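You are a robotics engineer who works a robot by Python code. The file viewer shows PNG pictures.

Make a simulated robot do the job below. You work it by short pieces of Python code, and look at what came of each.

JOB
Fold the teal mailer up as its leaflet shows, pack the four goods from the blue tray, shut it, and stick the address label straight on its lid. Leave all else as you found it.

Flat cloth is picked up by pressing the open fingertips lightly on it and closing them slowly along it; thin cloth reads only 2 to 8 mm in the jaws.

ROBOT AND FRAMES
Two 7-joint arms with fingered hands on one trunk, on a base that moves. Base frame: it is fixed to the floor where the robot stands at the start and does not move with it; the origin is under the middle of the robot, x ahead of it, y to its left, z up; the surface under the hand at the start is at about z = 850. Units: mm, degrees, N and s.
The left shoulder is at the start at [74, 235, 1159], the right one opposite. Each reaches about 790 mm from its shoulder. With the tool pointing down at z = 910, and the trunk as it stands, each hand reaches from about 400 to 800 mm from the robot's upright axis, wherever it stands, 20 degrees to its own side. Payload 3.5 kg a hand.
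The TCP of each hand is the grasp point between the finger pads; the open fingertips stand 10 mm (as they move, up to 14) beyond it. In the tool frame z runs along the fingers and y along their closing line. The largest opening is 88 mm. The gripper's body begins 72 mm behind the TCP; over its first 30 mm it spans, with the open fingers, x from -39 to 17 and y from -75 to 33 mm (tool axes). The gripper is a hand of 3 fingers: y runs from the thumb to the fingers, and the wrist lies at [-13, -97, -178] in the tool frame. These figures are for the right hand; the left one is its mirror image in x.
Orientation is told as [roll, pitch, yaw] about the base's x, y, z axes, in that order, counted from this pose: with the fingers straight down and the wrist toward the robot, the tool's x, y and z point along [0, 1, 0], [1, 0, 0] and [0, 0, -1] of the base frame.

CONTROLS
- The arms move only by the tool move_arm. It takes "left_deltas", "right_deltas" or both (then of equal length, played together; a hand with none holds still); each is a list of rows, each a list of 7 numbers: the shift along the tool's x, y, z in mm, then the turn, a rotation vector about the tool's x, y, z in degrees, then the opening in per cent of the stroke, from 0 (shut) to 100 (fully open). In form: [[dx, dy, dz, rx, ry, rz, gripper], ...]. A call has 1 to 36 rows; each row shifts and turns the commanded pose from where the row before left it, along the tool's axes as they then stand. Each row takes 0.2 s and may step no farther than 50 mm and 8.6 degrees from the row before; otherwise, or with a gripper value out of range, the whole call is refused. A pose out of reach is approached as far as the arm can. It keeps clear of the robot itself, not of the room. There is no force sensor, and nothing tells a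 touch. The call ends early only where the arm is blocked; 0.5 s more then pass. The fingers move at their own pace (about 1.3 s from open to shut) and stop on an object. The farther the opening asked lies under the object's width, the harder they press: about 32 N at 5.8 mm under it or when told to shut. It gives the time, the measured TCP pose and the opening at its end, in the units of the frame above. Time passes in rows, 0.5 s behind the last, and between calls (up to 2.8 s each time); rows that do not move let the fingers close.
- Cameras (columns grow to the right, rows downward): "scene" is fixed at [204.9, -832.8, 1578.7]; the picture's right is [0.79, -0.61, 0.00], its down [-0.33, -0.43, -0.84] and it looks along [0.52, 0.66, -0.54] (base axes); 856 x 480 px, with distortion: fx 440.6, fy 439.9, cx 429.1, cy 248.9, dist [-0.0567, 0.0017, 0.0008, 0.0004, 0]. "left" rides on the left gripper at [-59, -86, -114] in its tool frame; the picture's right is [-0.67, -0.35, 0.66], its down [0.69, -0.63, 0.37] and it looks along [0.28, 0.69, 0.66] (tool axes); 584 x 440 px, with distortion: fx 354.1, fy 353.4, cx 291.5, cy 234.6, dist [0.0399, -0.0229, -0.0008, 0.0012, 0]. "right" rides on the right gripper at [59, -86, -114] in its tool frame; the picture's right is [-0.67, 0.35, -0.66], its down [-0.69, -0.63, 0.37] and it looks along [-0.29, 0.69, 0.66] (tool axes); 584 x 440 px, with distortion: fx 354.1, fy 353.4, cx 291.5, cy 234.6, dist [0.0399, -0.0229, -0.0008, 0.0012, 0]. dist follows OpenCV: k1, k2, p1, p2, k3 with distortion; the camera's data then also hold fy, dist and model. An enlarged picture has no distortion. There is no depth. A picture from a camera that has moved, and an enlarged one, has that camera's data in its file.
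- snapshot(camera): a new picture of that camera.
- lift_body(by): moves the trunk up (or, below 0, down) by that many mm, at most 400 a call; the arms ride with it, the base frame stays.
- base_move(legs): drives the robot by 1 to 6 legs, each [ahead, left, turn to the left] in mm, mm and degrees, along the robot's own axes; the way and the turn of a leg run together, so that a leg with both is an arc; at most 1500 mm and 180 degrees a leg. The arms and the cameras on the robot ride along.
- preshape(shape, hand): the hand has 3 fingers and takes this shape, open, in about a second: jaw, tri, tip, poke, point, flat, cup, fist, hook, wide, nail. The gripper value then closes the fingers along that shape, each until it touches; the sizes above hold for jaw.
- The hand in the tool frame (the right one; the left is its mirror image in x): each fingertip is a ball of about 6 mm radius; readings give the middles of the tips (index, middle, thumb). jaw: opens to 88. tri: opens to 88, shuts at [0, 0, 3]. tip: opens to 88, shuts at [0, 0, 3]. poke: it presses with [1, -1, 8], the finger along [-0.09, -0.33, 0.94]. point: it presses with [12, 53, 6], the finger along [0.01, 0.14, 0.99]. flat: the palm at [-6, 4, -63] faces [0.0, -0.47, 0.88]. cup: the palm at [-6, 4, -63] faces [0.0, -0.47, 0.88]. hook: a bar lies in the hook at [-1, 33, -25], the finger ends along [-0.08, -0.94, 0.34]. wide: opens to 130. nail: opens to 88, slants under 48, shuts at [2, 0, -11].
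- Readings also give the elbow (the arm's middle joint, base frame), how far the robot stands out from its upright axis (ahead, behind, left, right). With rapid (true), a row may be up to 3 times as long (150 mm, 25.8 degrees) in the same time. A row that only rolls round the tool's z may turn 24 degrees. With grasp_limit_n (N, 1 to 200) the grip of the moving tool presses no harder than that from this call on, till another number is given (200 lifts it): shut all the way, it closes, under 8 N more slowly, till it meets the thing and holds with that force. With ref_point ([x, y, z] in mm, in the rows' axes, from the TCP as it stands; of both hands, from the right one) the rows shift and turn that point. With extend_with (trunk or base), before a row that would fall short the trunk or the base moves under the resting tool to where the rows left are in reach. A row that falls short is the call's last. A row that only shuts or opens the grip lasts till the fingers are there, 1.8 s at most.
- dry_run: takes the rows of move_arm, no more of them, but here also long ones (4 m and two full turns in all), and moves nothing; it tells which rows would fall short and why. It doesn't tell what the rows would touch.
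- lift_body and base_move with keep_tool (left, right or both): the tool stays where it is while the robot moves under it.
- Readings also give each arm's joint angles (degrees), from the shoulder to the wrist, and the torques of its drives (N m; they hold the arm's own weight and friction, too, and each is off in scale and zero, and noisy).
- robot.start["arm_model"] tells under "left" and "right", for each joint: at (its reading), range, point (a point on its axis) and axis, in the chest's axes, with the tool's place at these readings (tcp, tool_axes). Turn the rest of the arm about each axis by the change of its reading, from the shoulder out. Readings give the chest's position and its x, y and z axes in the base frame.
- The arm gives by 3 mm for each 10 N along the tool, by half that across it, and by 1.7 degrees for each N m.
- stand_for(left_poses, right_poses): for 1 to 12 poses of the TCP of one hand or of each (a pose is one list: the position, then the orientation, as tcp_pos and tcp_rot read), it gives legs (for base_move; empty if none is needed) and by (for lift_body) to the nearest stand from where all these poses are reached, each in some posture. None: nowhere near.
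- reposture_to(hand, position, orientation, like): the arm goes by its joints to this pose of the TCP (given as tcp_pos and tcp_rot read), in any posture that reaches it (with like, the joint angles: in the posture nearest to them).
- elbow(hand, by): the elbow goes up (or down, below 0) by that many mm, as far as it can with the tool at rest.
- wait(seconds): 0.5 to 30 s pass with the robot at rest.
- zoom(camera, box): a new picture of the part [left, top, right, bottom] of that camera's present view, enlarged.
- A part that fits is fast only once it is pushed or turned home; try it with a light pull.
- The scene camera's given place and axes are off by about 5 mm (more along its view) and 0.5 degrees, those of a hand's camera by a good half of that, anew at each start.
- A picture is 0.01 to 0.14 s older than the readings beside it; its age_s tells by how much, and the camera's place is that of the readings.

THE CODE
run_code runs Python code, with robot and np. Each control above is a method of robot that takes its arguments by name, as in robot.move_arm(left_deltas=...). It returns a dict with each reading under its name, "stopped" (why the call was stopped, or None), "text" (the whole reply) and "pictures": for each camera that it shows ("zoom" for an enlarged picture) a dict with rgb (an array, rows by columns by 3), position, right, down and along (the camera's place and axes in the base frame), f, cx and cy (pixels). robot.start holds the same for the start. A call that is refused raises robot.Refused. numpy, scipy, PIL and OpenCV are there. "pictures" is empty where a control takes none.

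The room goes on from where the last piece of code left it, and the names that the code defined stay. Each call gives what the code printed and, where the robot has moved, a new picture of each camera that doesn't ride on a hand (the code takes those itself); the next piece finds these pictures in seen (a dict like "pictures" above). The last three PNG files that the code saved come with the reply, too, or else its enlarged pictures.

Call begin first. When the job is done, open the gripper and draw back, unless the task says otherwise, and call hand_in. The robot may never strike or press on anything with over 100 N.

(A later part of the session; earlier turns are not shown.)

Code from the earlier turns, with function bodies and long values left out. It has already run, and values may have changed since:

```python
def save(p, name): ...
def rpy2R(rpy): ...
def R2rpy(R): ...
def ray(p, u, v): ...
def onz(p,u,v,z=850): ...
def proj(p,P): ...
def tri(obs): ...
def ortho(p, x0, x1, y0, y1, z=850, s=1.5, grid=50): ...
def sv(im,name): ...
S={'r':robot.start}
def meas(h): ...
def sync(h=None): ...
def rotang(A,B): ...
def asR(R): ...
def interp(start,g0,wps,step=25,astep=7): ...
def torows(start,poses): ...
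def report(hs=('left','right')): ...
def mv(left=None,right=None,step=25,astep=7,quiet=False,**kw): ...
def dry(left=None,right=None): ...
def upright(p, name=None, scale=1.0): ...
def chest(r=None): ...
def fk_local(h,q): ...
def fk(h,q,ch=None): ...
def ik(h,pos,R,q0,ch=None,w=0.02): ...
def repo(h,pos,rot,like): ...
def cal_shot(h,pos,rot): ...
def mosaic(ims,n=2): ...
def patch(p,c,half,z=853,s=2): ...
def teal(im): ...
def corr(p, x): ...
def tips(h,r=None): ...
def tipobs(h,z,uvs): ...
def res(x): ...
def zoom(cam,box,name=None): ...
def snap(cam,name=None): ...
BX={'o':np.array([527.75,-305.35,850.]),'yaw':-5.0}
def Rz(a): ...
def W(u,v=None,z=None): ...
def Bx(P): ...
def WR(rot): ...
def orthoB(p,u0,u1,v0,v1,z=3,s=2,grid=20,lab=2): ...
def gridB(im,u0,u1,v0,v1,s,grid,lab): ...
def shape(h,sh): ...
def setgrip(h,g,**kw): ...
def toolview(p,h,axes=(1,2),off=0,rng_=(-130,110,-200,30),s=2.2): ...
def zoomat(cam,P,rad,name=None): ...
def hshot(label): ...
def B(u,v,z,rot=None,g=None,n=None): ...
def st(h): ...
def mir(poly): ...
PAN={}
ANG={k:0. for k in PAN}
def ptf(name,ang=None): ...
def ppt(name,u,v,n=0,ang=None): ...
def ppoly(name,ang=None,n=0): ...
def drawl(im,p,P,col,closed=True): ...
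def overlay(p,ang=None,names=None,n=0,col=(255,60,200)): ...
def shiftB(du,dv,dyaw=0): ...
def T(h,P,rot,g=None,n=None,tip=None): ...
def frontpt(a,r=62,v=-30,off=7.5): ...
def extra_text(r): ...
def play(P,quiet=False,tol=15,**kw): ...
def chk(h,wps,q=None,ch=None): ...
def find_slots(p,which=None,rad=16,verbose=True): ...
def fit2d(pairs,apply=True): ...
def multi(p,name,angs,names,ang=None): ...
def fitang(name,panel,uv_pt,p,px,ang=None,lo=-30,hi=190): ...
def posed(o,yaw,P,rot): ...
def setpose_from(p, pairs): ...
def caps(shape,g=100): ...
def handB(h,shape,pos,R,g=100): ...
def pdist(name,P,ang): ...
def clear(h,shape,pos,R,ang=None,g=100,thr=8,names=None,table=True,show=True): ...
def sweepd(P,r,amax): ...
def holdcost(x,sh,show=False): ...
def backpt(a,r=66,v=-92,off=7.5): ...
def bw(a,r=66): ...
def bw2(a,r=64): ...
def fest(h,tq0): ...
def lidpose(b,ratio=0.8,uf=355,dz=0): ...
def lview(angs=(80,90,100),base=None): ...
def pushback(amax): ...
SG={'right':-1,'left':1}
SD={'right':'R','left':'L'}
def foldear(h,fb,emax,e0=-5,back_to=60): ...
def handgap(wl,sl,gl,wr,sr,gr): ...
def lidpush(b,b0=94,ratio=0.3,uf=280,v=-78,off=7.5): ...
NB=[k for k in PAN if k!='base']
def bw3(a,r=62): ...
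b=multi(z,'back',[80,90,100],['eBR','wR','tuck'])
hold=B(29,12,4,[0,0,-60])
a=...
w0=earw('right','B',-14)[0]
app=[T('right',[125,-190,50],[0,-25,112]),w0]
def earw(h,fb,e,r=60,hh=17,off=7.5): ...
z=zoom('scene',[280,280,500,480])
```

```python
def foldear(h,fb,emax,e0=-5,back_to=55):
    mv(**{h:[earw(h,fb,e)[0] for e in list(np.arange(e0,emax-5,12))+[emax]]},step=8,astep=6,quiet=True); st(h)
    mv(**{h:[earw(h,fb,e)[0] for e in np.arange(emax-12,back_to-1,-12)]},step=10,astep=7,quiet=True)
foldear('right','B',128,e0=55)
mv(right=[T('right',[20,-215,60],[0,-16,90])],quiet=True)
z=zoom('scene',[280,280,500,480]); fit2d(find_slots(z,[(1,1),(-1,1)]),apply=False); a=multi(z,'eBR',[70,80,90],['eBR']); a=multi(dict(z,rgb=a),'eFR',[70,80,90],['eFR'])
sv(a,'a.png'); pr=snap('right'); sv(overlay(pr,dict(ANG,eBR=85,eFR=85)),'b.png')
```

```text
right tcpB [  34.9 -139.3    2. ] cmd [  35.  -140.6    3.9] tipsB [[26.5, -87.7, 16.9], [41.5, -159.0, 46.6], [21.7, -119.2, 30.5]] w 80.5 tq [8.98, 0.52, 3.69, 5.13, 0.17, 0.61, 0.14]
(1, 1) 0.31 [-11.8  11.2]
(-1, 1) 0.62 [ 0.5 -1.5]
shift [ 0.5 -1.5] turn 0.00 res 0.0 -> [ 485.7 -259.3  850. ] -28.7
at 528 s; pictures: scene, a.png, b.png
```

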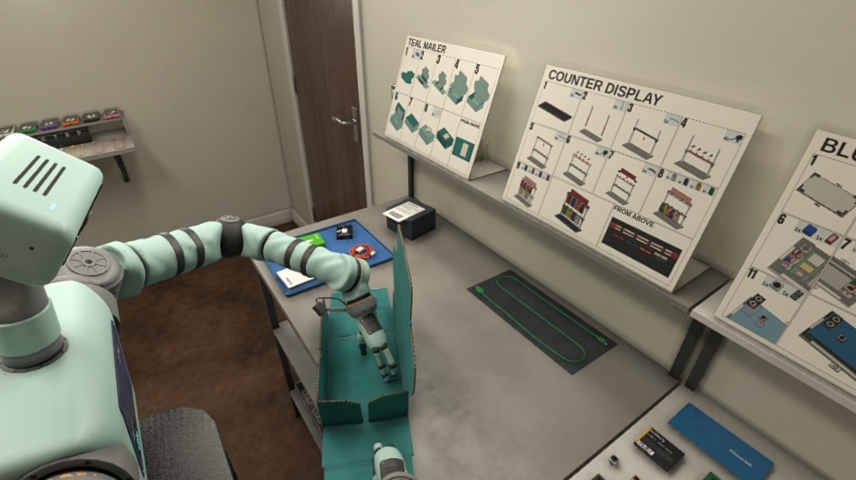

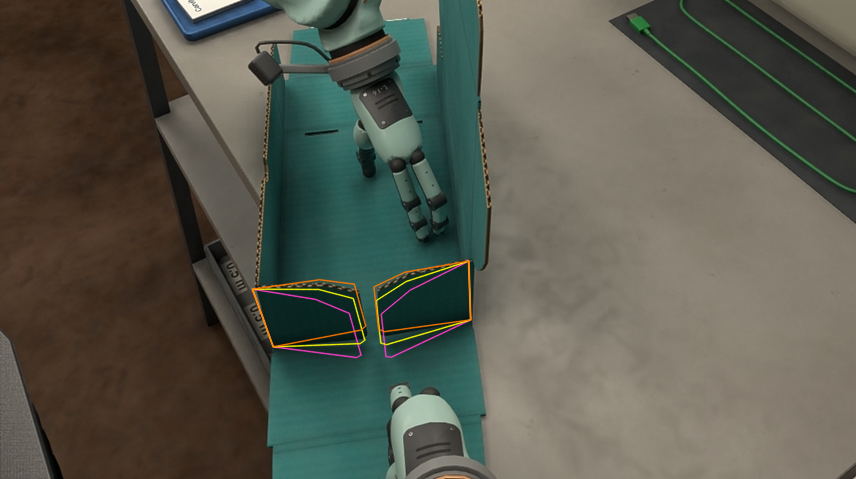

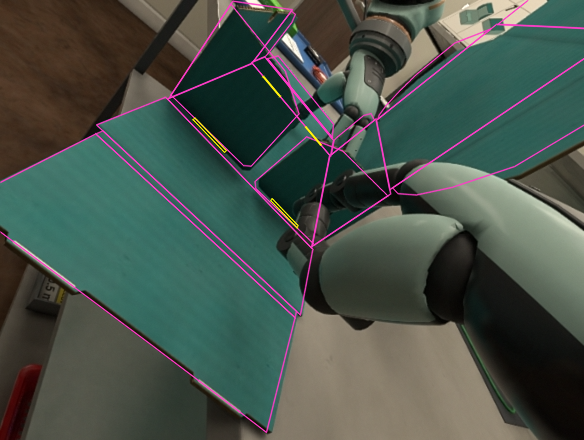

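```python
ANG.update(eBR=83,eFR=83,back=87.5,front=85)
mv(right=[T('right',[10,-260,130],[0,-16,80]),(np.array([340,-620,1030.]),rpy2R([0,-10,40]))],quiet=True)
def movebox(path,h='left',zg=24,v=0,step=5):
    gp=ppt('front',-79-zg,v,0); rg=[0,-(90-ANG['front'])*0.7,0]
    mv(**{h:[B(gp[0]-6,v,gp[2]+95,rg,38)]},quiet=True); robot.wait(seconds=0.5)
    mv(**{h:[B(gp[0]-1,v,gp[2],rg)]},quiet=True); setgrip(h,14); setgrip(h,5); setgrip(h,0); st(h)
    g2=gp+[-1,0,0]
    mv(**{h:[posed(o,y,g2,rg) for o,y in path]},step=step,astep=1.8)
    setgrip(h,10); setgrip(h,38)
    BX['o']=np.array([*path[-1][0],850.]); BX['yaw']=path[-1][1]
    mv(**{h:[B(gp[0]-6,v,gp[2]+90)]},quiet=True)
mv(left=[B(20,12,30),B(0,12,140,[0,0,-45])],quiet=True)
r=robot.base_move(legs=[[-45,30,0]],keep_tool='both'); S['r']=r; sync()
movebox([((460,-290),-1.5)])
z=zoom('scene',[250,220,520,480]); fit2d(find_slots(z,[(1,1),(-1,1)])); sv(overlay(z),'a.png')
```

```text
left tcpB [-83.3  -2.9  27.9] cmd [-82.1  -0.   25.4] tipsB [[-77.1, -8.4, 26.2], [-76.7, 2.1, 25.4], [-87.2, -3.8, 28.4]] w 5.1 tq [10.71, 2.95, 5.46, 1.26, 0.08, 0.15, -0.03]
left pos [ 375.8 -288.4  876.9] rot [ 0.1 -3.6 -1.5] w 3.7 err [-2.1 -0.5  1.5] 0.1 deg J [  87.   30.  -86.  121.   78. -119.  153.]
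(1, 1) 0.22 [-6.2 10.5]
(-1, 1) 0.37 [12.2 -3.2]
code29:17: RuntimeWarning: Mean of empty slice.
  a=A-A.mean(0); b=Bb-Bb.mean(0); th=np.degrees(np.arctan2((a[:,0]*b[:,1]-a[:,1]*b[:,0]).sum(),(a*b).sum()))
numpy/_core/_methods.py:144: RuntimeWarning: invalid value encountered in scalar divide
  ret = ret.dtype.type(ret / rcount)
Traceback (most recent call last):
  File "code87", line 16, in <module>
    z=zoom('scene',[250,220,520,480]); fit2d(find_slots(z,[(1,1),(-1,1)])); sv(overlay(z),'a.png')
                                       ~~~~~^^^^^^^^^^^^^^^^^^^^^^^^^^^^^^
  File "code29", line 17, in fit2d
    a=A-A.mean(0); b=Bb-Bb.mean(0); th=np.degrees(np.arctan2((a[:,0]*b[:,1]-a[:,1]*b[:,0]).sum(),(a*b).sum()))
                                                              ~^^^^^
IndexError: too many indices for array: array is 1-dimensional, but 2 were indexed
at 550 s; pictures: scene, 438_zoom.png
```

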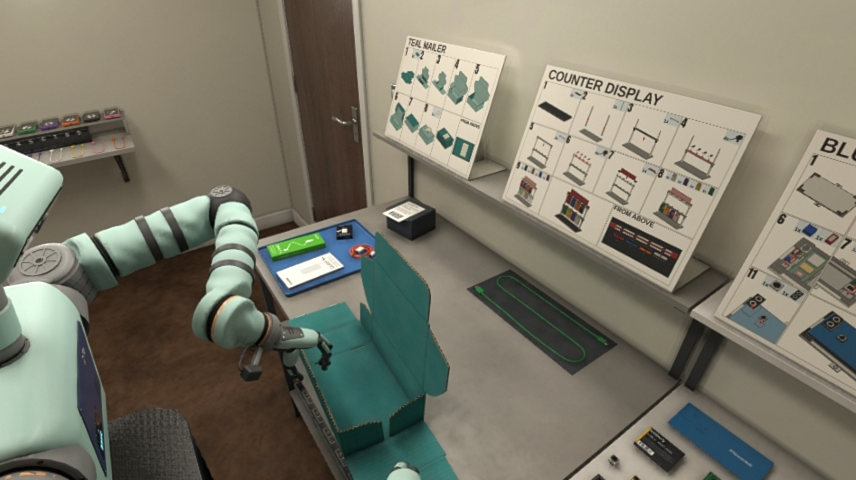

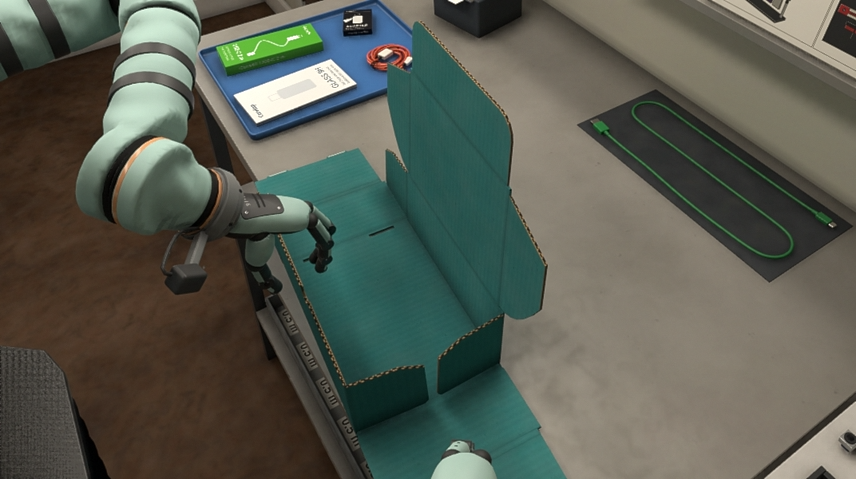

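```python
setpose_from(z,[((42,116.5,3),(382,231)),((73.5,284,3),(358,149)),((80.5,-202,3),(540,427)),((80.5,-122.5,3),(501,364))])
sv(overlay(z),'a.png')
for y in (-50,-300,-550): print('edge',Bx([411.5+0.054*(y+300),y,850]))
```

```text
shift [-5.  -8.9] turn -6.88 res 2.5 -> [ 454.7 -298.8  850. ] -8.38
edge [-65.7 241.8   0. ]
edge [-42.6  -7.5   0. ]
edge [ -19.5 -256.8    0. ]
at 550 s; pictures: a.png
```

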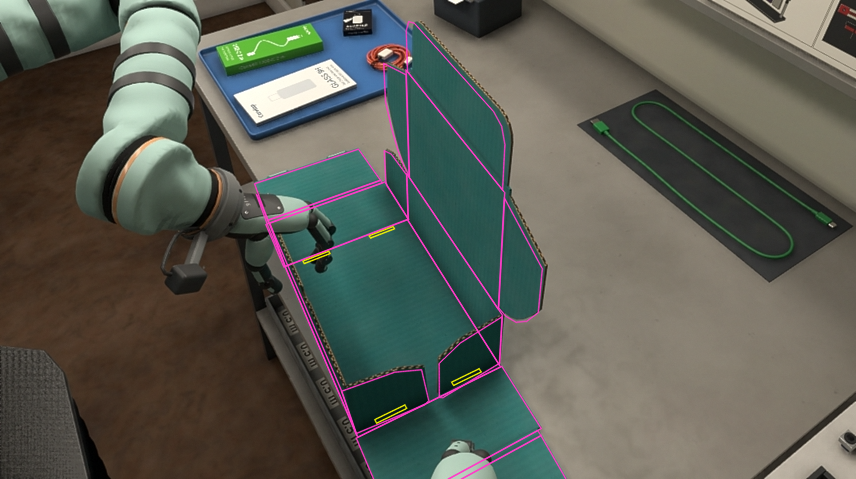

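```python
rt=[0,0,60]
w=[T('right',[-100,-262,60],rt),T('right',[-95,-262,0],rt),T('right',[-51,-262,0],rt),T('right',[-70,-262,0],rt),T('right',[-75,-262,90],rt)]
for x in w[1:3]: clear('right','point',x[0],x[1],names=['sR','front','eFR'],thr=10)
r=dry(right=w)
if 'every row' in r['text']:
    mv(right=w[:2],quiet=True); mv(right=w[2:4],step=5,quiet=True); mv(right=w[4:],left=[B(-60,130,170,[0,0,-50])],quiet=True)
    shiftB(5,0,5)
    z=zoom('scene',[250,220,520,480]); pl=snap('left'); sl=find_slots(z,[(1,1),(-1,1)])+find_slots(pl,[(1,1),(-1,1)]); sv(mosaic([overlay(z),overlay(pl)]),'a.png')
```

```text
every row is in reach
right fingertips at the last pose, as now bent (base frame): [[342.0, -546.0, 941.0], [320.0, -604.0, 989.0], [322.0, -564.0, 963.0]]
(1, 1) 0.89 [6.8 0.5]
(-1, 1) 0.73 [5.2 1.5]
(1, 1) 0.45 [ 8.2 -0.2]
(-1, 1) 0.80 [ 5.8 -0.2]
at 558 s; pictures: scene, a.png
```

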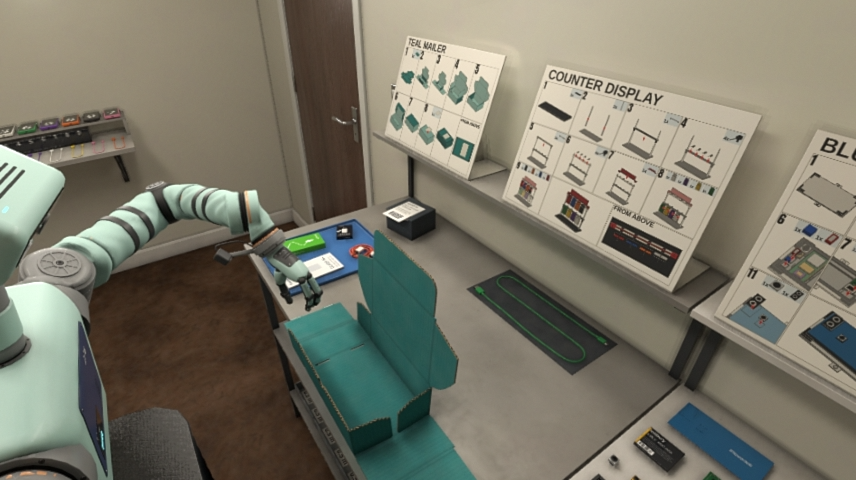

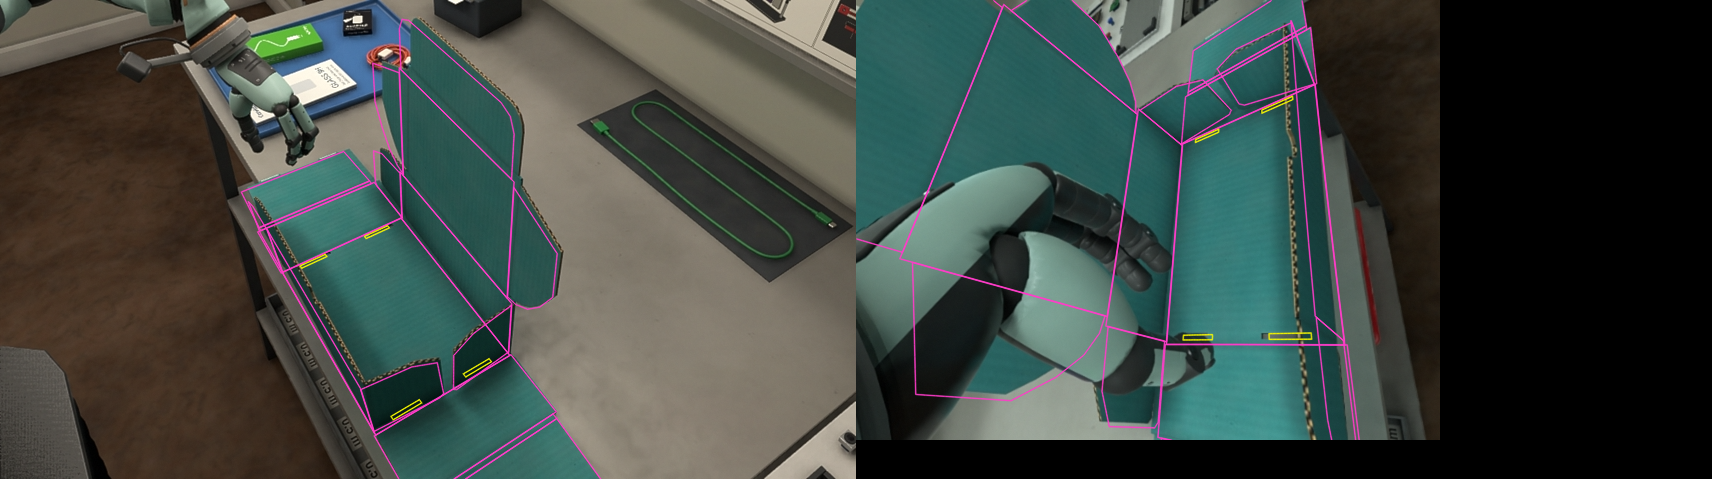

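```python
fit2d(sl+[(np.array([80.5,-202]),Bx(onz(z,556,412,853))[:2])]*2)
for y in (-50,-300,-550): print('edge',Bx([411.5+0.054*(y+300),y,850]))
mv(right=[B(-20,-200,170,[0,0,50])],left=[B(-90,260,150,[0,-10,-50])],quiet=True)
shape('right','jaw'); shape('left','point')
r=robot.base_move(legs=[[10,0,0]],keep_tool='both'); S['r']=r; sync(); print(r['robot x, y, heading'])
for fb in 'FB':
    for e in (-15,0,60,110,130):
        w,a=earw('left',fb,e); print(fb,e,end=''); clear('left','point',w[0],w[1],dict(a,eFL=83) if fb=='B' else a,table=False,thr=6)
    chk('left',[earw('left',fb,e)[0] for e in (-15,60,130)])
hold=B(22,-12,4,[0,0,65]); clear('right','jaw',hold[0]+[0,0,6],hold[1],dict(ANG,eBL=130,eFL=130),thr=20,table=False,names=NB); chk('right',[hold])
z=zoom('scene',[250,220,520,480]); sv(overlay(z),'a.png')
```

```text
shift [3.4 0.3] turn -1.19 res 1.3 -> [ 463.1 -299.4  850. ] -4.57
edge [-57.9 245.6   0. ]
edge [-51.4  -4.7   0. ]
edge [ -44.9 -255.     0. ]
[-29.2, -255.3, -3.7]
F -15    idx2-eFL -1 | idx3-eFL -1 | idx1-eFL 1
F 0    idx3-eFL 0 | idx2-eFL 1 | idx1-eFL 5
F 60    idx3-eFL 0 | idx2-eFL 5
F 110    idx3-eFL 0
F 130    idx3-eFL 0
   left [-123.  225.    4.] err 0.1 J [ 15.  82. -32. 131.  82. -30.  -2.] elbow [ 121.  270. 1081.] wrist [ 300.   59. 1003.] d 295
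   left [-35. 209.  10.] err 0.1 J [ 34.  63. -32. 105. 119. -61. -34.] elbow [ 198.  218. 1018.] wrist [ 430.   49. 1009.] d 403
   left [-14. 137.  10.] err 0.1 J [ 49.  49. -40.  90. 130. -80. -42.] elbow [ 269.  148. 1003.] wrist [ 495.  -28. 1009.] d 456
B -15    idx3-eBL -0 | idx2-eBL 0 | idx1-eBL 4
B 0    idx3-eBL -0 | idx2-eBL 2
B 60    idx3-eBL 0
B 110    idx3-eBL 0 | idx2-eBL 6
B 130    idx3-eBL 0 | idx2-eBL 4
   left [129. 221.   3.] err 30.7 J [  77.   28.  -35.   12.  142. -118.  -74.] elbow [ 356.    7. 1077.] wrist [ 634.   35. 1010.] d 590
   left [ 50. 206.   6.] err 0.1 J [  55.   43.  -33.   62.  141. -101.  -53.] elbow [ 295.  116. 1010.] wrist [ 571.   38. 1000.] d 534
   left [ 37. 139.   6.] err 0.1 J [ 49.  42. -33.  80. 124. -80. -40.] elbow [276. 120. 985.] wrist [ 525.  -22. 1000.] d 487
    mid1-back 17 | mid2-back 17 | mid3-back 18
   right [ 22. -12.   4.] err 0.0 J [ 54.  30. -40.  94.  83. -83.  13.] elbow [ 251. -604.  969.] wrist [ 447. -404. 1032.] d 444
at 565 s; pictures: scene, a.png
```

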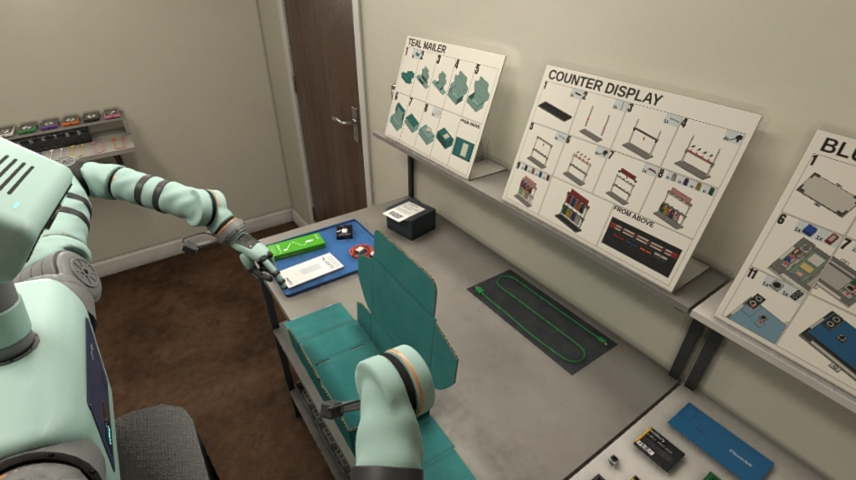

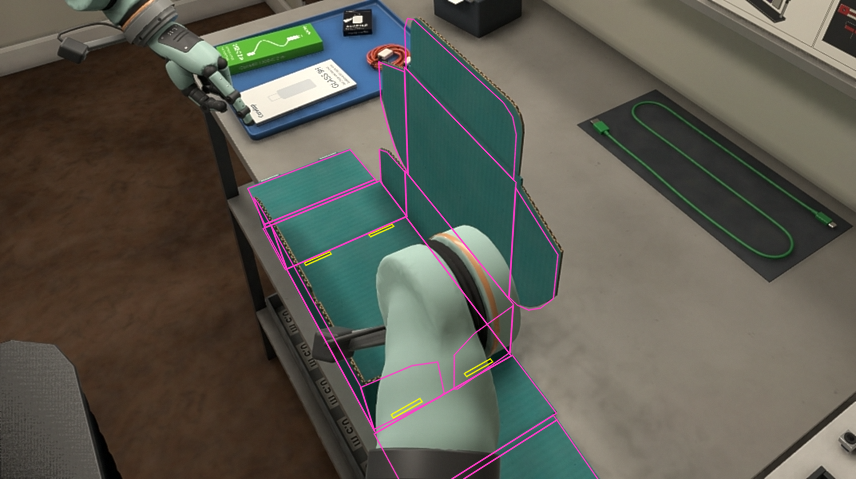

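```python
ANG.update(front=88,back=86.5)
mv(right=[B(22,-12,140,[0,0,65]),B(22,-12,22),B(22,-12,4.5,None,None,4)],quiet=True); st('right')
w0=earw('left','F',-15)[0]
mv(left=[(w0[0]+[-10,0,90],w0[1]),w0],quiet=True)
mv(left=[earw('left','F',e)[0] for e in (0,15,30,45)],step=6,quiet=True); st('left')
z=zoom('scene',[250,220,520,480]); sv(overlay(z,dict(ANG,eFL=45)),'a.png')
```

```text
right tcpB [ 20.8 -11.5  11.5] cmd [ 22.  -12.    4.5] tipsB [[37.1, 34.1, 10.7], [52.0, 29.2, 8.5], [-0.2, -57.5, 9.7]] w 85.9 tq [6.81, 1.47, 0.81, 1.12, -0.09, -0.93, 0.08]
left tcpB [-48.9 218.8  10.9] cmd [-49.8 219.9   7. ] tipsB [[-41.6, 167.2, 23.0], [-48.2, 237.4, 57.0], [-56.3, 194.6, 39.4]] w 0.2 tq [8.78, 7.31, 7.27, 1.62, 0.22, 0.49, 0.02]
at 575 s; pictures: scene, a.png
```

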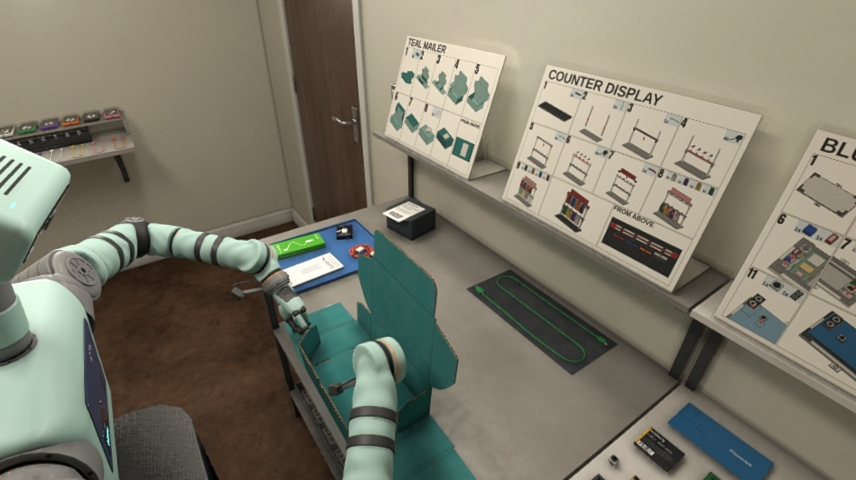

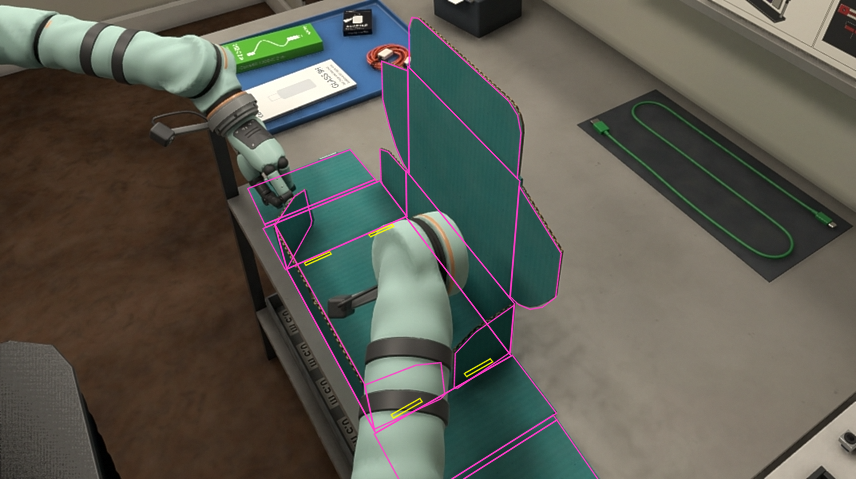

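```python
foldear('left','F',129,e0=55); ANG['eFL']=83
mv(left=[T('left',[-20,235,70],[0,-16,-85])],right=[B(22,-12,16)],quiet=True)
r=robot.base_move(legs=[[55,0,0]],keep_tool='both'); S['r']=r; sync(); print(r['robot x, y, heading'])
mv(right=[B(25,-5,4.5,[0,0,65],None,4)],quiet=True)
w0=earw('left','B',-14)[0]; app=[T('left',[105,235,45],[0,-16,-104]),w0]
r=dry(left=app+[earw('left','B',e)[0] for e in (30,130)])
if 'every row' in r['text']:
    mv(left=app,quiet=True); mv(left=[earw('left','B',e)[0] for e in (0,15,30,45)],step=6,quiet=True); st('left')
z=zoom('scene',[250,220,520,480]); sv(mosaic([overlay(z,dict(ANG,eBL=45)),overlay(snap('right'),dict(ANG,eBL=45))]),'a.png')
```

```text
left tcpB [-12.7 137.6  10. ] cmd [-12.3 138.3   7.5] tipsB [[-29.1, 87.9, 22.9], [-4.0, 154.1, 56.0], [-29.7, 118.9, 38.6]] w 0.2 tq [12.5, 5.18, 6.63, 2.06, 0.53, 0.31, -0.03]
[27.4, -259.8, -3.9]
every row is in reach
left fingertips at the last pose, as now bent (base frame): [[500.0, -215.0, 872.0], [520.0, -146.0, 902.0], [497.0, -184.0, 887.0]]
left tcpB [ 64.5 215.1   5.1] cmd [ 63.2 215.9   6.1] tipsB [[45.0, 166.7, 20.2], [74.9, 232.3, 50.5], [46.1, 199.0, 34.3]] w 80.9 tq [12.45, 6.13, 5.46, 2.81, 0.54, 0.36, 0.05]
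at 594 s; pictures: scene, a.png
```

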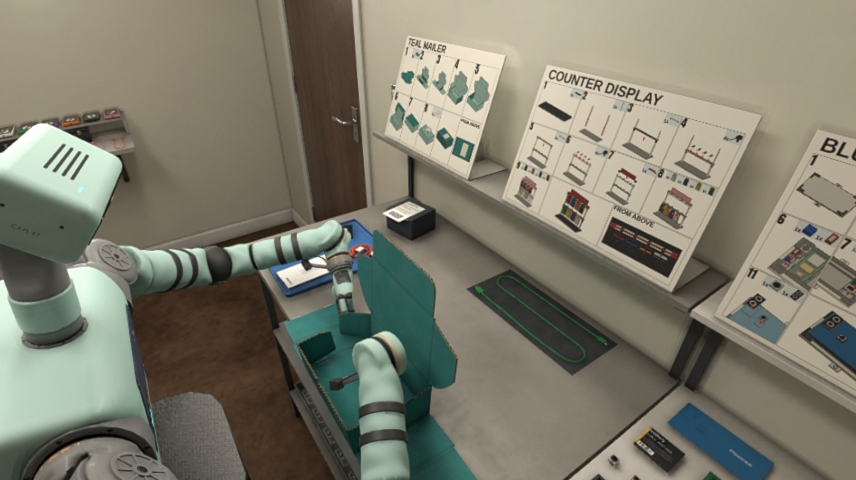

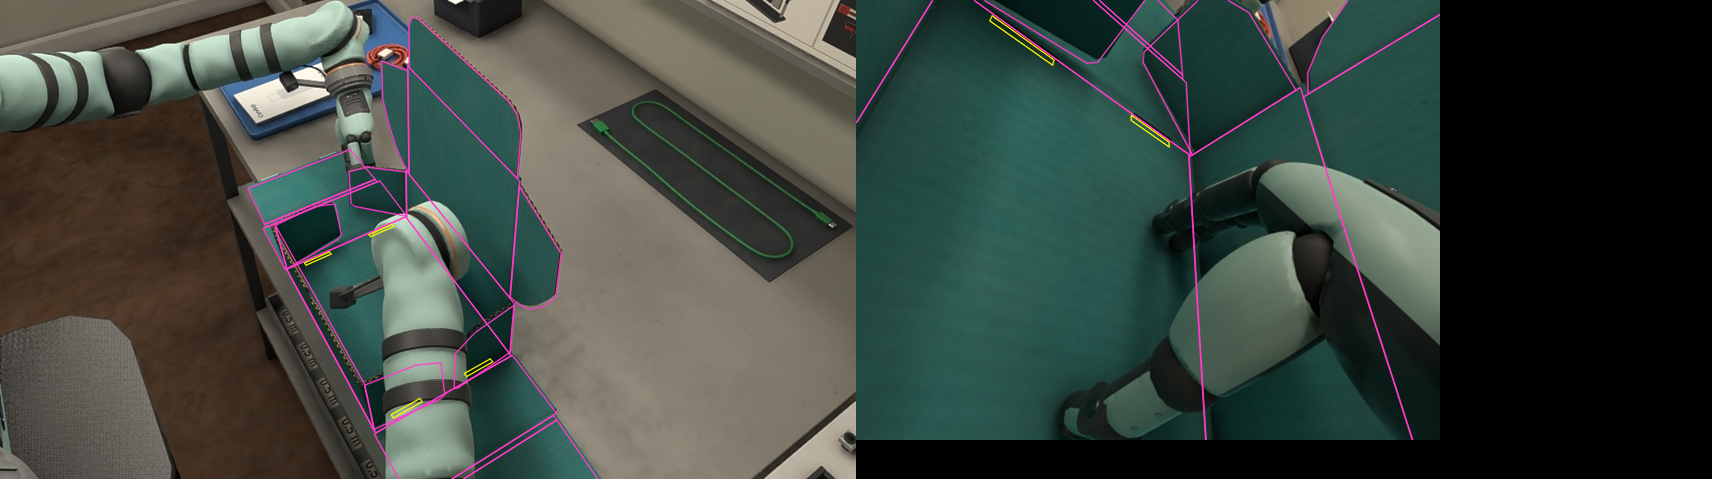

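```python
foldear('left','B',130,e0=55); ANG['eBL']=83
mv(left=[T('left',[15,235,70],[0,-16,-85])],quiet=True)
z=zoom('scene',[270,260,420,400]); a=multi(z,'eBL',[70,80,90],['eBL']); a=multi(dict(z,rgb=a),'eFL',[70,80,90],['eFL'])
sv(mosaic([a,overlay(snap('left'))]),'a.png')
```

```text
left tcpB [ 37.7 137.    8.1] cmd [ 37.3 138.8   7. ] tipsB [[29.9, 87.2, 22.1], [43.7, 156.3, 53.5], [23.9, 116.8, 37.4]] w 80.9 tq [10.61, 5.26, 5.59, 3.02, 0.36, 0.51, 0.02]
at 605 s; pictures: scene, a.png
```

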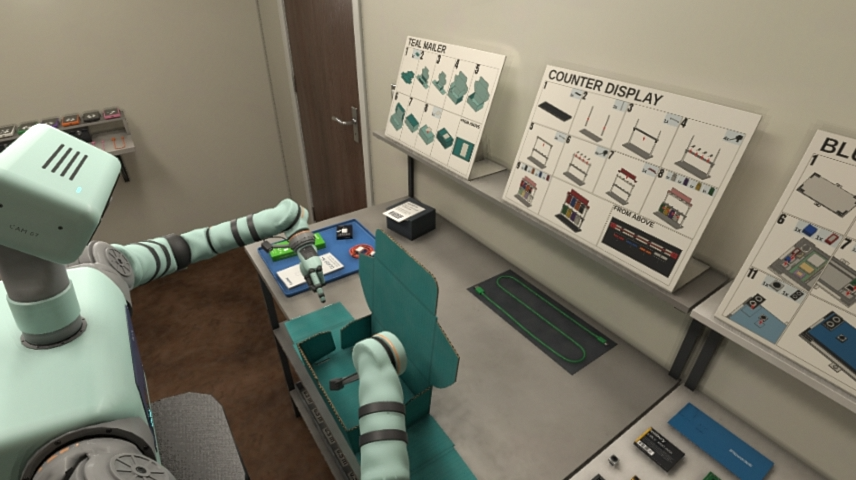

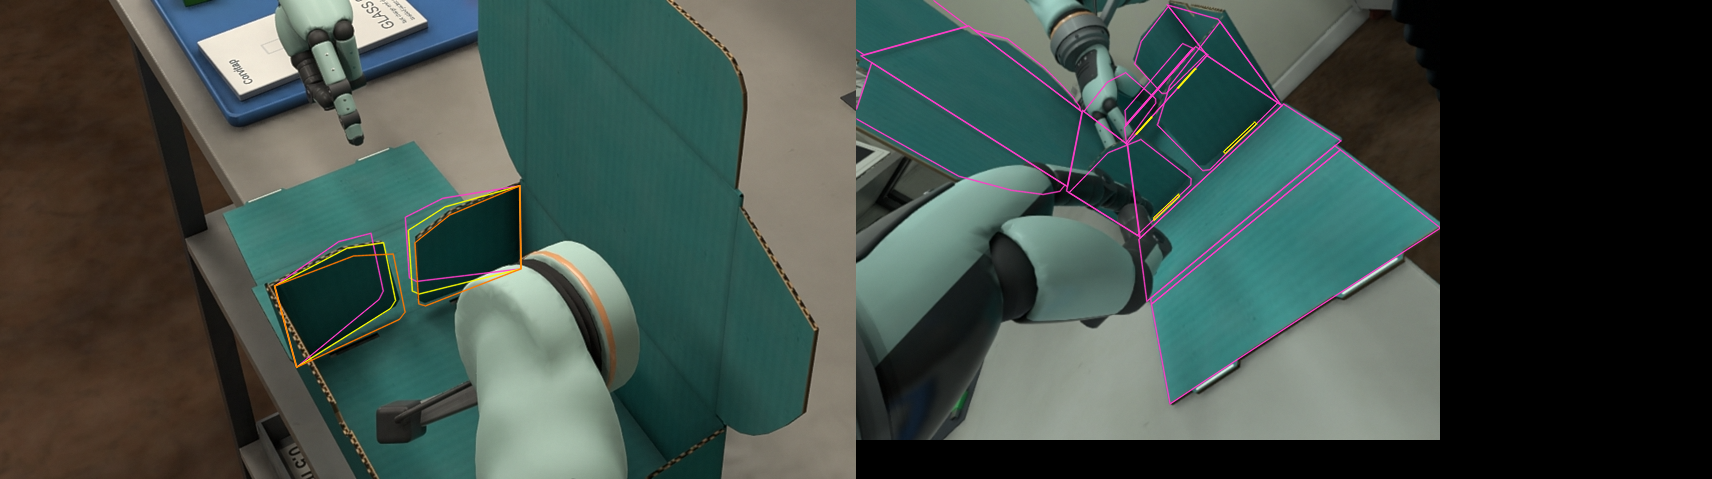

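```python
ANG.update(eFL=80,eBL=86)
mv(right=[B(25,-5,16)],quiet=True)
r=robot.base_move(legs=[[-65,0,0]],keep_tool='both'); S['r']=r; sync(); print(r['robot x, y, heading'])
mv(right=[B(15,15,4.5,[0,0,65],None,4)],quiet=True); st('right')
def sidew(h,s,r=66,u0=-68,off=7.5):
    sg=SG[h]; name='s'+SD[h]; a=dict(ANG,**{name:s})
    u=np.interp(s,[15,45,80],[u0,-45,-15])
    P=ppt(name,u,sg*(122.5+r),-off,a)
    rot=[0,np.interp(s,[20,60,90],[-58,-45,-32]),-sg*np.interp(s,[10,40,80],[25,45,72])]
    return T(h,P,rot),a
for s_ in (-15,0,10,20,30,45,60,75,90):
    w,a=sidew('left',s_); print(s_,end=''); clear('left','point',w[0],w[1],dict(a,sL=max(s_,0)),thr=7)
app=[T('left',[-110,215,90],[0,-30,-50]),T('left',[-120,205,-22],[0,-58,-25]),sidew('left',-15)[0]]
for w in app: clear('left','point',w[0],w[1],thr=12)
chk('left',app+[sidew('left',s_)[0] for s_ in (20,45,90)]); _=dry(left=app+[sidew('left',s_)[0] for s_ in (20,45,90)])
```

```text
[-38.1, -255.6, -4.2]
right tcpB [17.8 13.1 10.3] cmd [15.  15.   4.5] tipsB [[34.2, 58.7, 9.7], [48.9, 53.4, 8.1], [-3.8, -31.5, 8.0]] w 80.3 tq [6.07, -0.6, -0.44, 1.9, 0.64, -0.6, 0.02]
-15    idx3-table 6
0    idx2-sL -4 | idx3-sL -4 | idx2-tL -0 | idx3-tL -0 | idx2-iL 4 | idx3-iL 5 | idx3-table 6
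10    idx2-sL -3 | idx3-sL -3 | idx2-tL 0 | idx3-tL 0 | idx2-iL 4 | idx3-iL 5 | idx3-table 7
20    idx2-sL -2 | idx3-sL -2 | idx2-tL -0 | idx3-tL -0 | idx2-iL 2 | idx3-iL 4
30    idx2-sL -0 | idx3-sL -0 | idx2-tL 1 | idx3-tL 1 | idx2-iL 2 | idx3-iL 4 | idx1-iL 4 | idx1-tL 6
45    idx3-sL 0 | idx2-sL 3 | idx2-tL 3 | idx3-tL 3 | idx2-iL 5 | idx3-iL 5
60    idx3-sL 0 | idx3-tL 5 | idx2-sL 5 | idx2-tL 6
75    idx3-sL 0 | idx3-tL 6
90    idx3-eFL -6 | idx3-sL 0 | idx2-eFL 3
    
    
    idx3-table 6 | idx2-sL 12
   left [-131.  258.   64.] err 0.1 J [ -4.  33.  19. 131. 106. -80. -15.] elbow [ 11. 153. 888.] wrist [ 264.  116. 1019.] d 296
   left [-141.  227.  -67.] err 0.1 J [-16. -19.  27. 111. 116. -74. -80.] elbow [-67. -98. 860.] wrist [172.  49. 795.] d 379
   left [-89. 207. -68.] err 0.0 J [ -8. -20.  26. 107. 109. -69. -81.] elbow [ -28. -105.  852.] wrist [222.  24. 794.] d 396
   left [-82. 212. -28.] err 0.0 J [ -6. -12.  24. 112. 108. -71. -68.] elbow [-20. -69. 842.] wrist [243.  48. 834.] d 377
   left [-59. 208.   2.] err 0.0 J [  4.   6.  19. 110. 108. -79. -47.] elbow [ 36.  18. 836.] wrist [311.  78. 893.] d 384
   left [-18. 176.  39.] err 0.0 J [ 26.  25.   5.  99. 115. -95. -28.] elbow [165.  90. 885.] wrist [431.  52. 989.] d 425
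every row is in reach
left fingertips at the last pose, as now bent (base frame): [[456.0, -168.0, 917.0], [458.0, -91.0, 928.0], [445.0, -136.0, 923.0]]
at 612 s; pictures: scene
```

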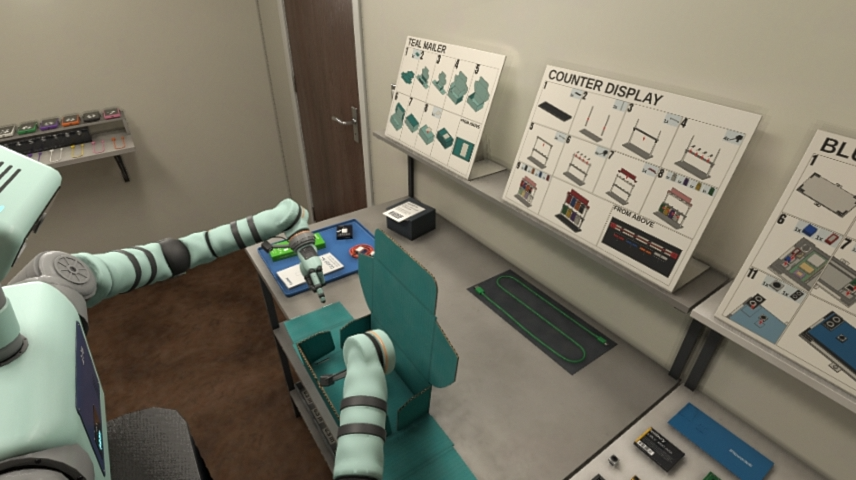

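```python
mv(left=app,quiet=True); st('left')
mv(left=[sidew('left',s_)[0] for s_ in (0,10,20,30,45)],step=7,astep=4,quiet=True); st('left')
z=zoom('scene',[260,250,430,410]); sv(mosaic([overlay(z,dict(ANG,sL=45),names=['base','sL','iL','eFL','eBL']),snap('left')]),'a.png')
```

```text
left tcpB [-90.6 207.2 -67.8] cmd [-88.6 206.6 -67.8] tipsB [[-70.2, 185.0, -24.0], [-127.6, 232.4, -46.3], [-101.8, 195.5, -33.3]] w 80.9 tq [1.31, 2.02, 2.25, 4.71, 0.23, -0.13, -0.02]
left tcpB [-61.5 209.1   2.8] cmd [-59.1 207.6   2.3] tipsB [[-47.0, 176.7, 43.6], [-83.0, 244.5, 30.2], [-73.0, 199.2, 37.8]] w 0.0 tq [5.22, 5.78, 4.98, 4.72, 0.4, 0.25, 0.04]
at 622 s; pictures: scene, a.png
```

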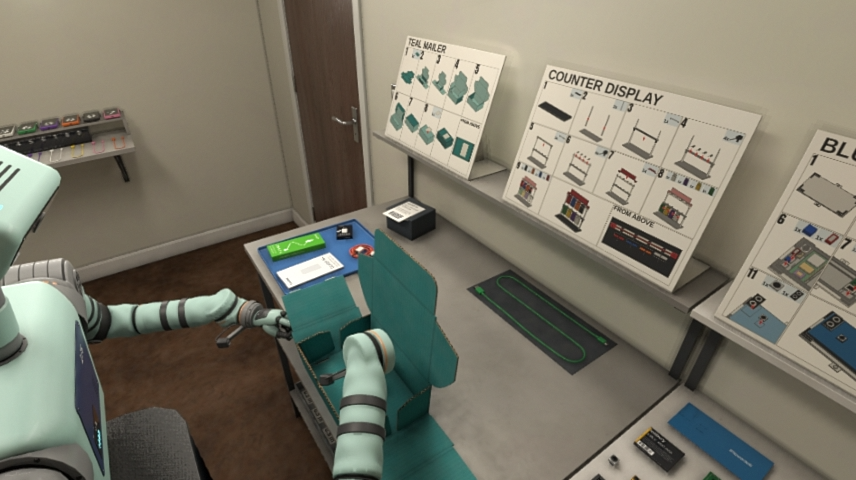

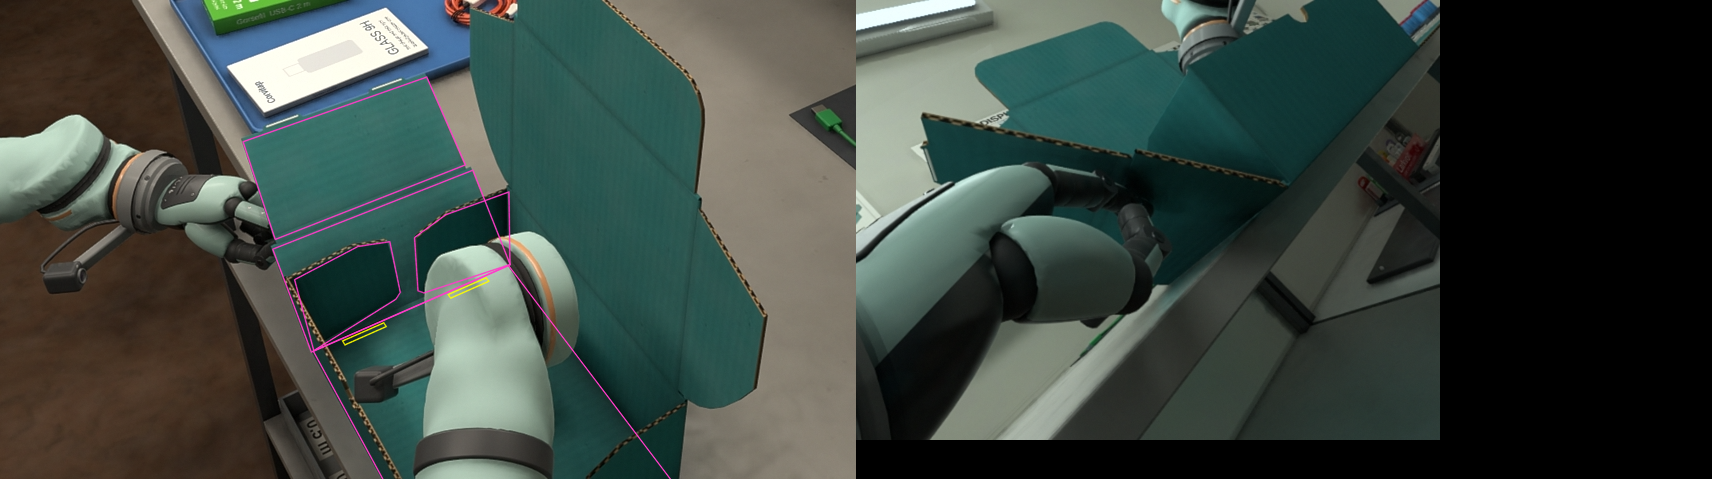

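```python
mv(left=[sidew('left',s_)[0] for s_ in (55,65,75,85,92)],step=7,astep=4,quiet=True); st('left')
z=zoom('scene',[260,250,430,410]); sv(mosaic([overlay(z,dict(ANG,sL=90,eFL=90,eBL=90),names=['base','sL','iL','eFL','eBL']),snap('left')]),'a.png'); save(z,'b.png')
```

```text
left tcpB [-20.  177.3  42.3] cmd [-18.  174.   39.6] tipsB [[-15.8, 134.5, 69.3], [-22.5, 208.8, 80.6], [-31.4, 163.0, 75.8]] w 80.5 tq [9.34, 5.2, 4.68, 2.63, 0.19, 0.18, 0.03]
at 627 s; pictures: scene, a.png, b.png
```

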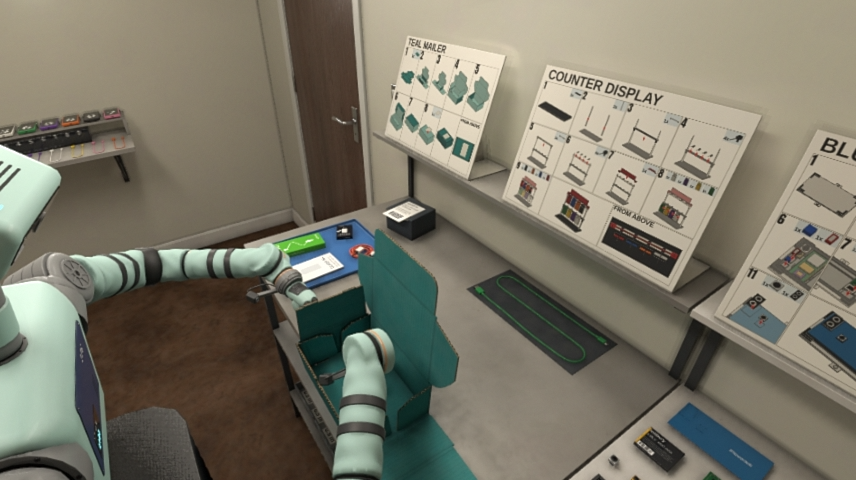

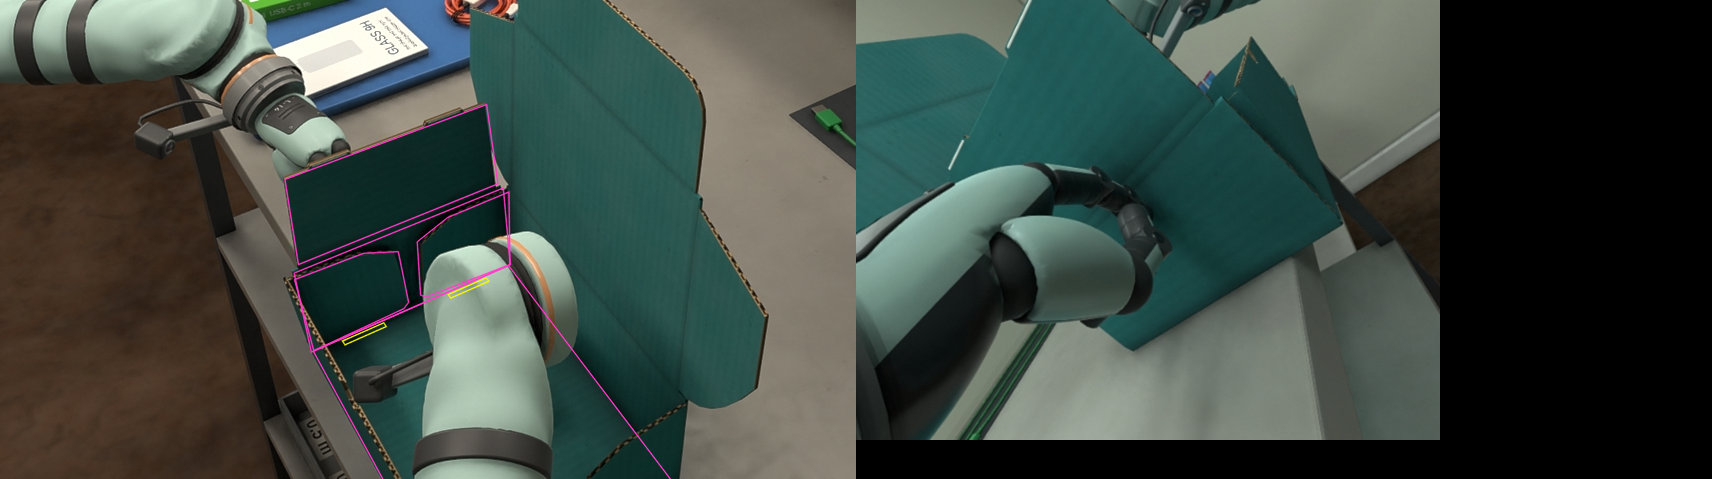

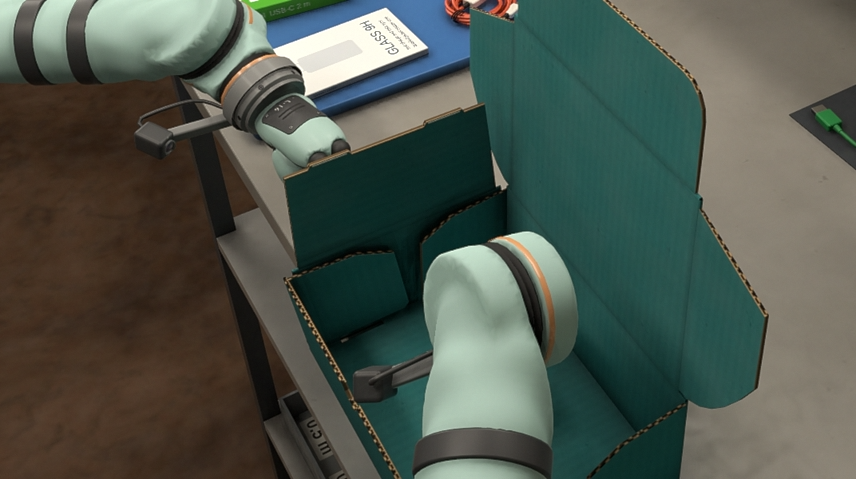

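```python
mv(left=[sidew('left',s_)[0] for s_ in (85,75,65,55,45)],step=8,astep=4,quiet=True)
mv(left=[T('left',[-130,230,60],[0,-40,-45]),T('left',[-130,220,190],[0,-20,-45])],quiet=True)
mv(right=[B(15,15,30),B(5,-10,150,[0,0,60]),B(-60,-230,150,[0,-20,50])],quiet=True)
shape('left','jaw'); shape('right','point')
z=zoom('scene',[260,250,480,480]); a=multi(z,'sL',[50,60,70],['iL']); a=multi(dict(z,rgb=a),'front',[80,90],['front']); a=multi(dict(z,rgb=a),'back',[80,90],['tuck'])
sv(mosaic([a,overlay(snap('right'),dict(ANG,sL=58))]),'a.png')
```

```text
at 640 s; pictures: scene, a.png
```

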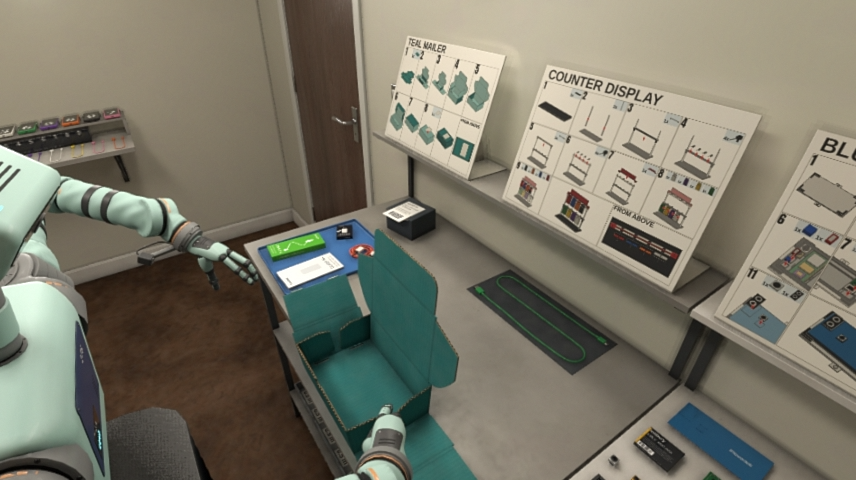

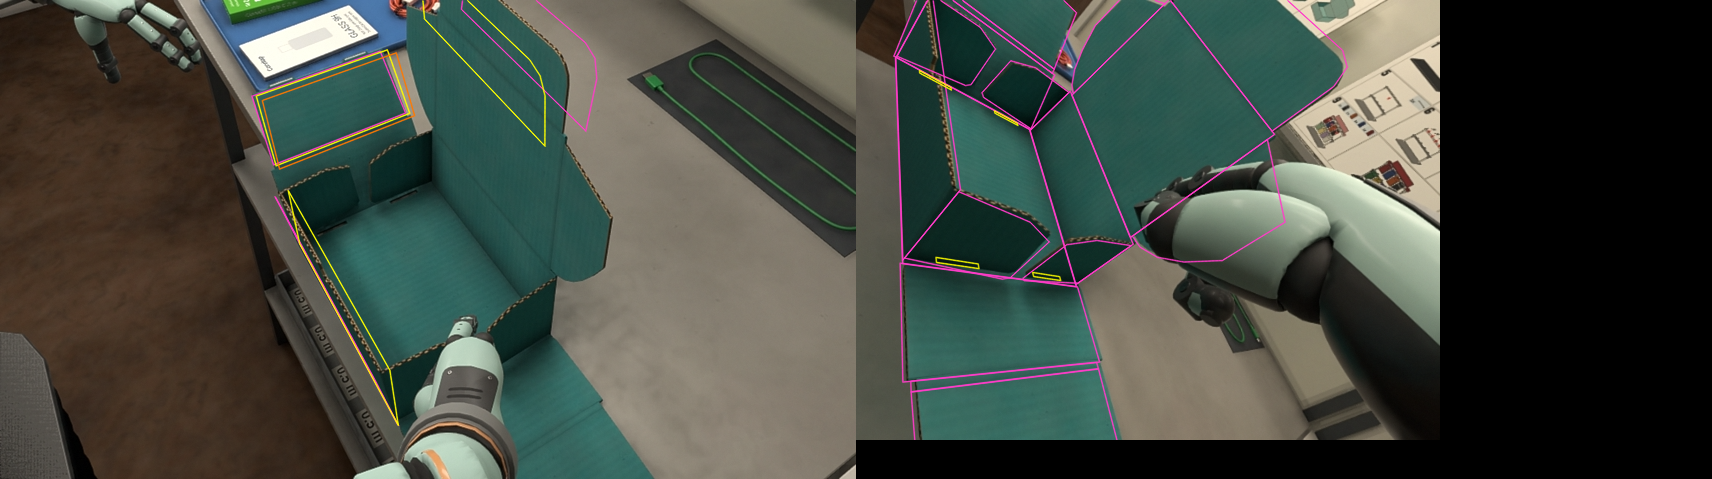

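```python
ANG.update(sL=55,front=84.5,back=85.5,eFL=83); shiftB(1.2,0)
def forearm(h,q=None,ang=None):
    q=S['r'][h+'_joint angles'] if q is None else q
    pts=fk(h,q)[2]; P=Bx(np.linspace(pts[3],pts[5],20)); ang=ang or ANG
    return sorted([(round((pdist(k,P,ang)-46).min()),k) for k in PAN])[:2]
mv(left=[B(0,0,190,[0,0,-55]),B(15,-15,130,[0,0,-55])],quiet=True); print(forearm('left'),S['r']['left_elbow'])
mv(left=[B(15,-15,25)],quiet=True); print(forearm('left'))
mv(left=[B(15,-15,4.5,None,None,4)],quiet=True); st('left')
app=[T('right',[-110,-215,90],[0,-30,50]),T('right',[-120,-205,-22],[0,-58,25]),sidew('right',-15,u0=-66)[0]]
r=dry(right=app+[sidew('right',s_)[0] for s_ in (20,45,90)])
if 'every row' in r['text']:
    mv(right=app,quiet=True); st('right')
    mv(right=[sidew('right',s_,u0=-66)[0] for s_ in (0,10,20,30,45)],step=7,astep=4,quiet=True); st('right')
z=zoom('scene',[280,300,480,480]); sv(mosaic([overlay(z,dict(ANG,sR=45),names=['base','sR','iR','eFR','eBR']),snap('left')]),'a.png')
```

```text
[(90, 'tuck'), (93, 'iL')] [343.0, 38.9, 1094.8]
[(21, 'iL'), (76, 'eFL')]
left tcpB [ 13.5 -16.1  10.7] cmd [ 15.  -15.    4.5] tipsB [[37.2, -59.0, 9.6], [50.9, -50.9, 9.5], [-15.2, 24.6, 8.4]] w 85.6 tq [8.67, 2.79, 2.76, 0.63, 0.07, -0.53, -0.06]
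every row is in reach
right fingertips at the last pose, as now bent (base frame): [[440.0, -429.0, 918.0], [428.0, -506.0, 928.0], [423.0, -460.0, 923.0]]
right tcpB [ -86.9 -207.3  -67. ] cmd [ -86.6 -206.6  -67.8] tipsB [[-66.0, -185.5, -21.6], [-123.5, -232.9, -46.1], [-98.5, -197.0, -32.2]] w 80.7 tq [0.8, -0.51, 1.16, 5.8, 0.36, -0.02, 0.16]
right tcpB [ -59.8 -208.8    2.2] cmd [ -59.1 -207.6    2.3] tipsB [[-44.9, -176.3, 42.0], [-80.9, -244.3, 29.3], [-71.3, -200.1, 37.5]] w 0.1 tq [3.85, 3.88, 4.38, 6.06, 0.68, 0.46, 0.17]
at 654 s; pictures: scene, a.png
```

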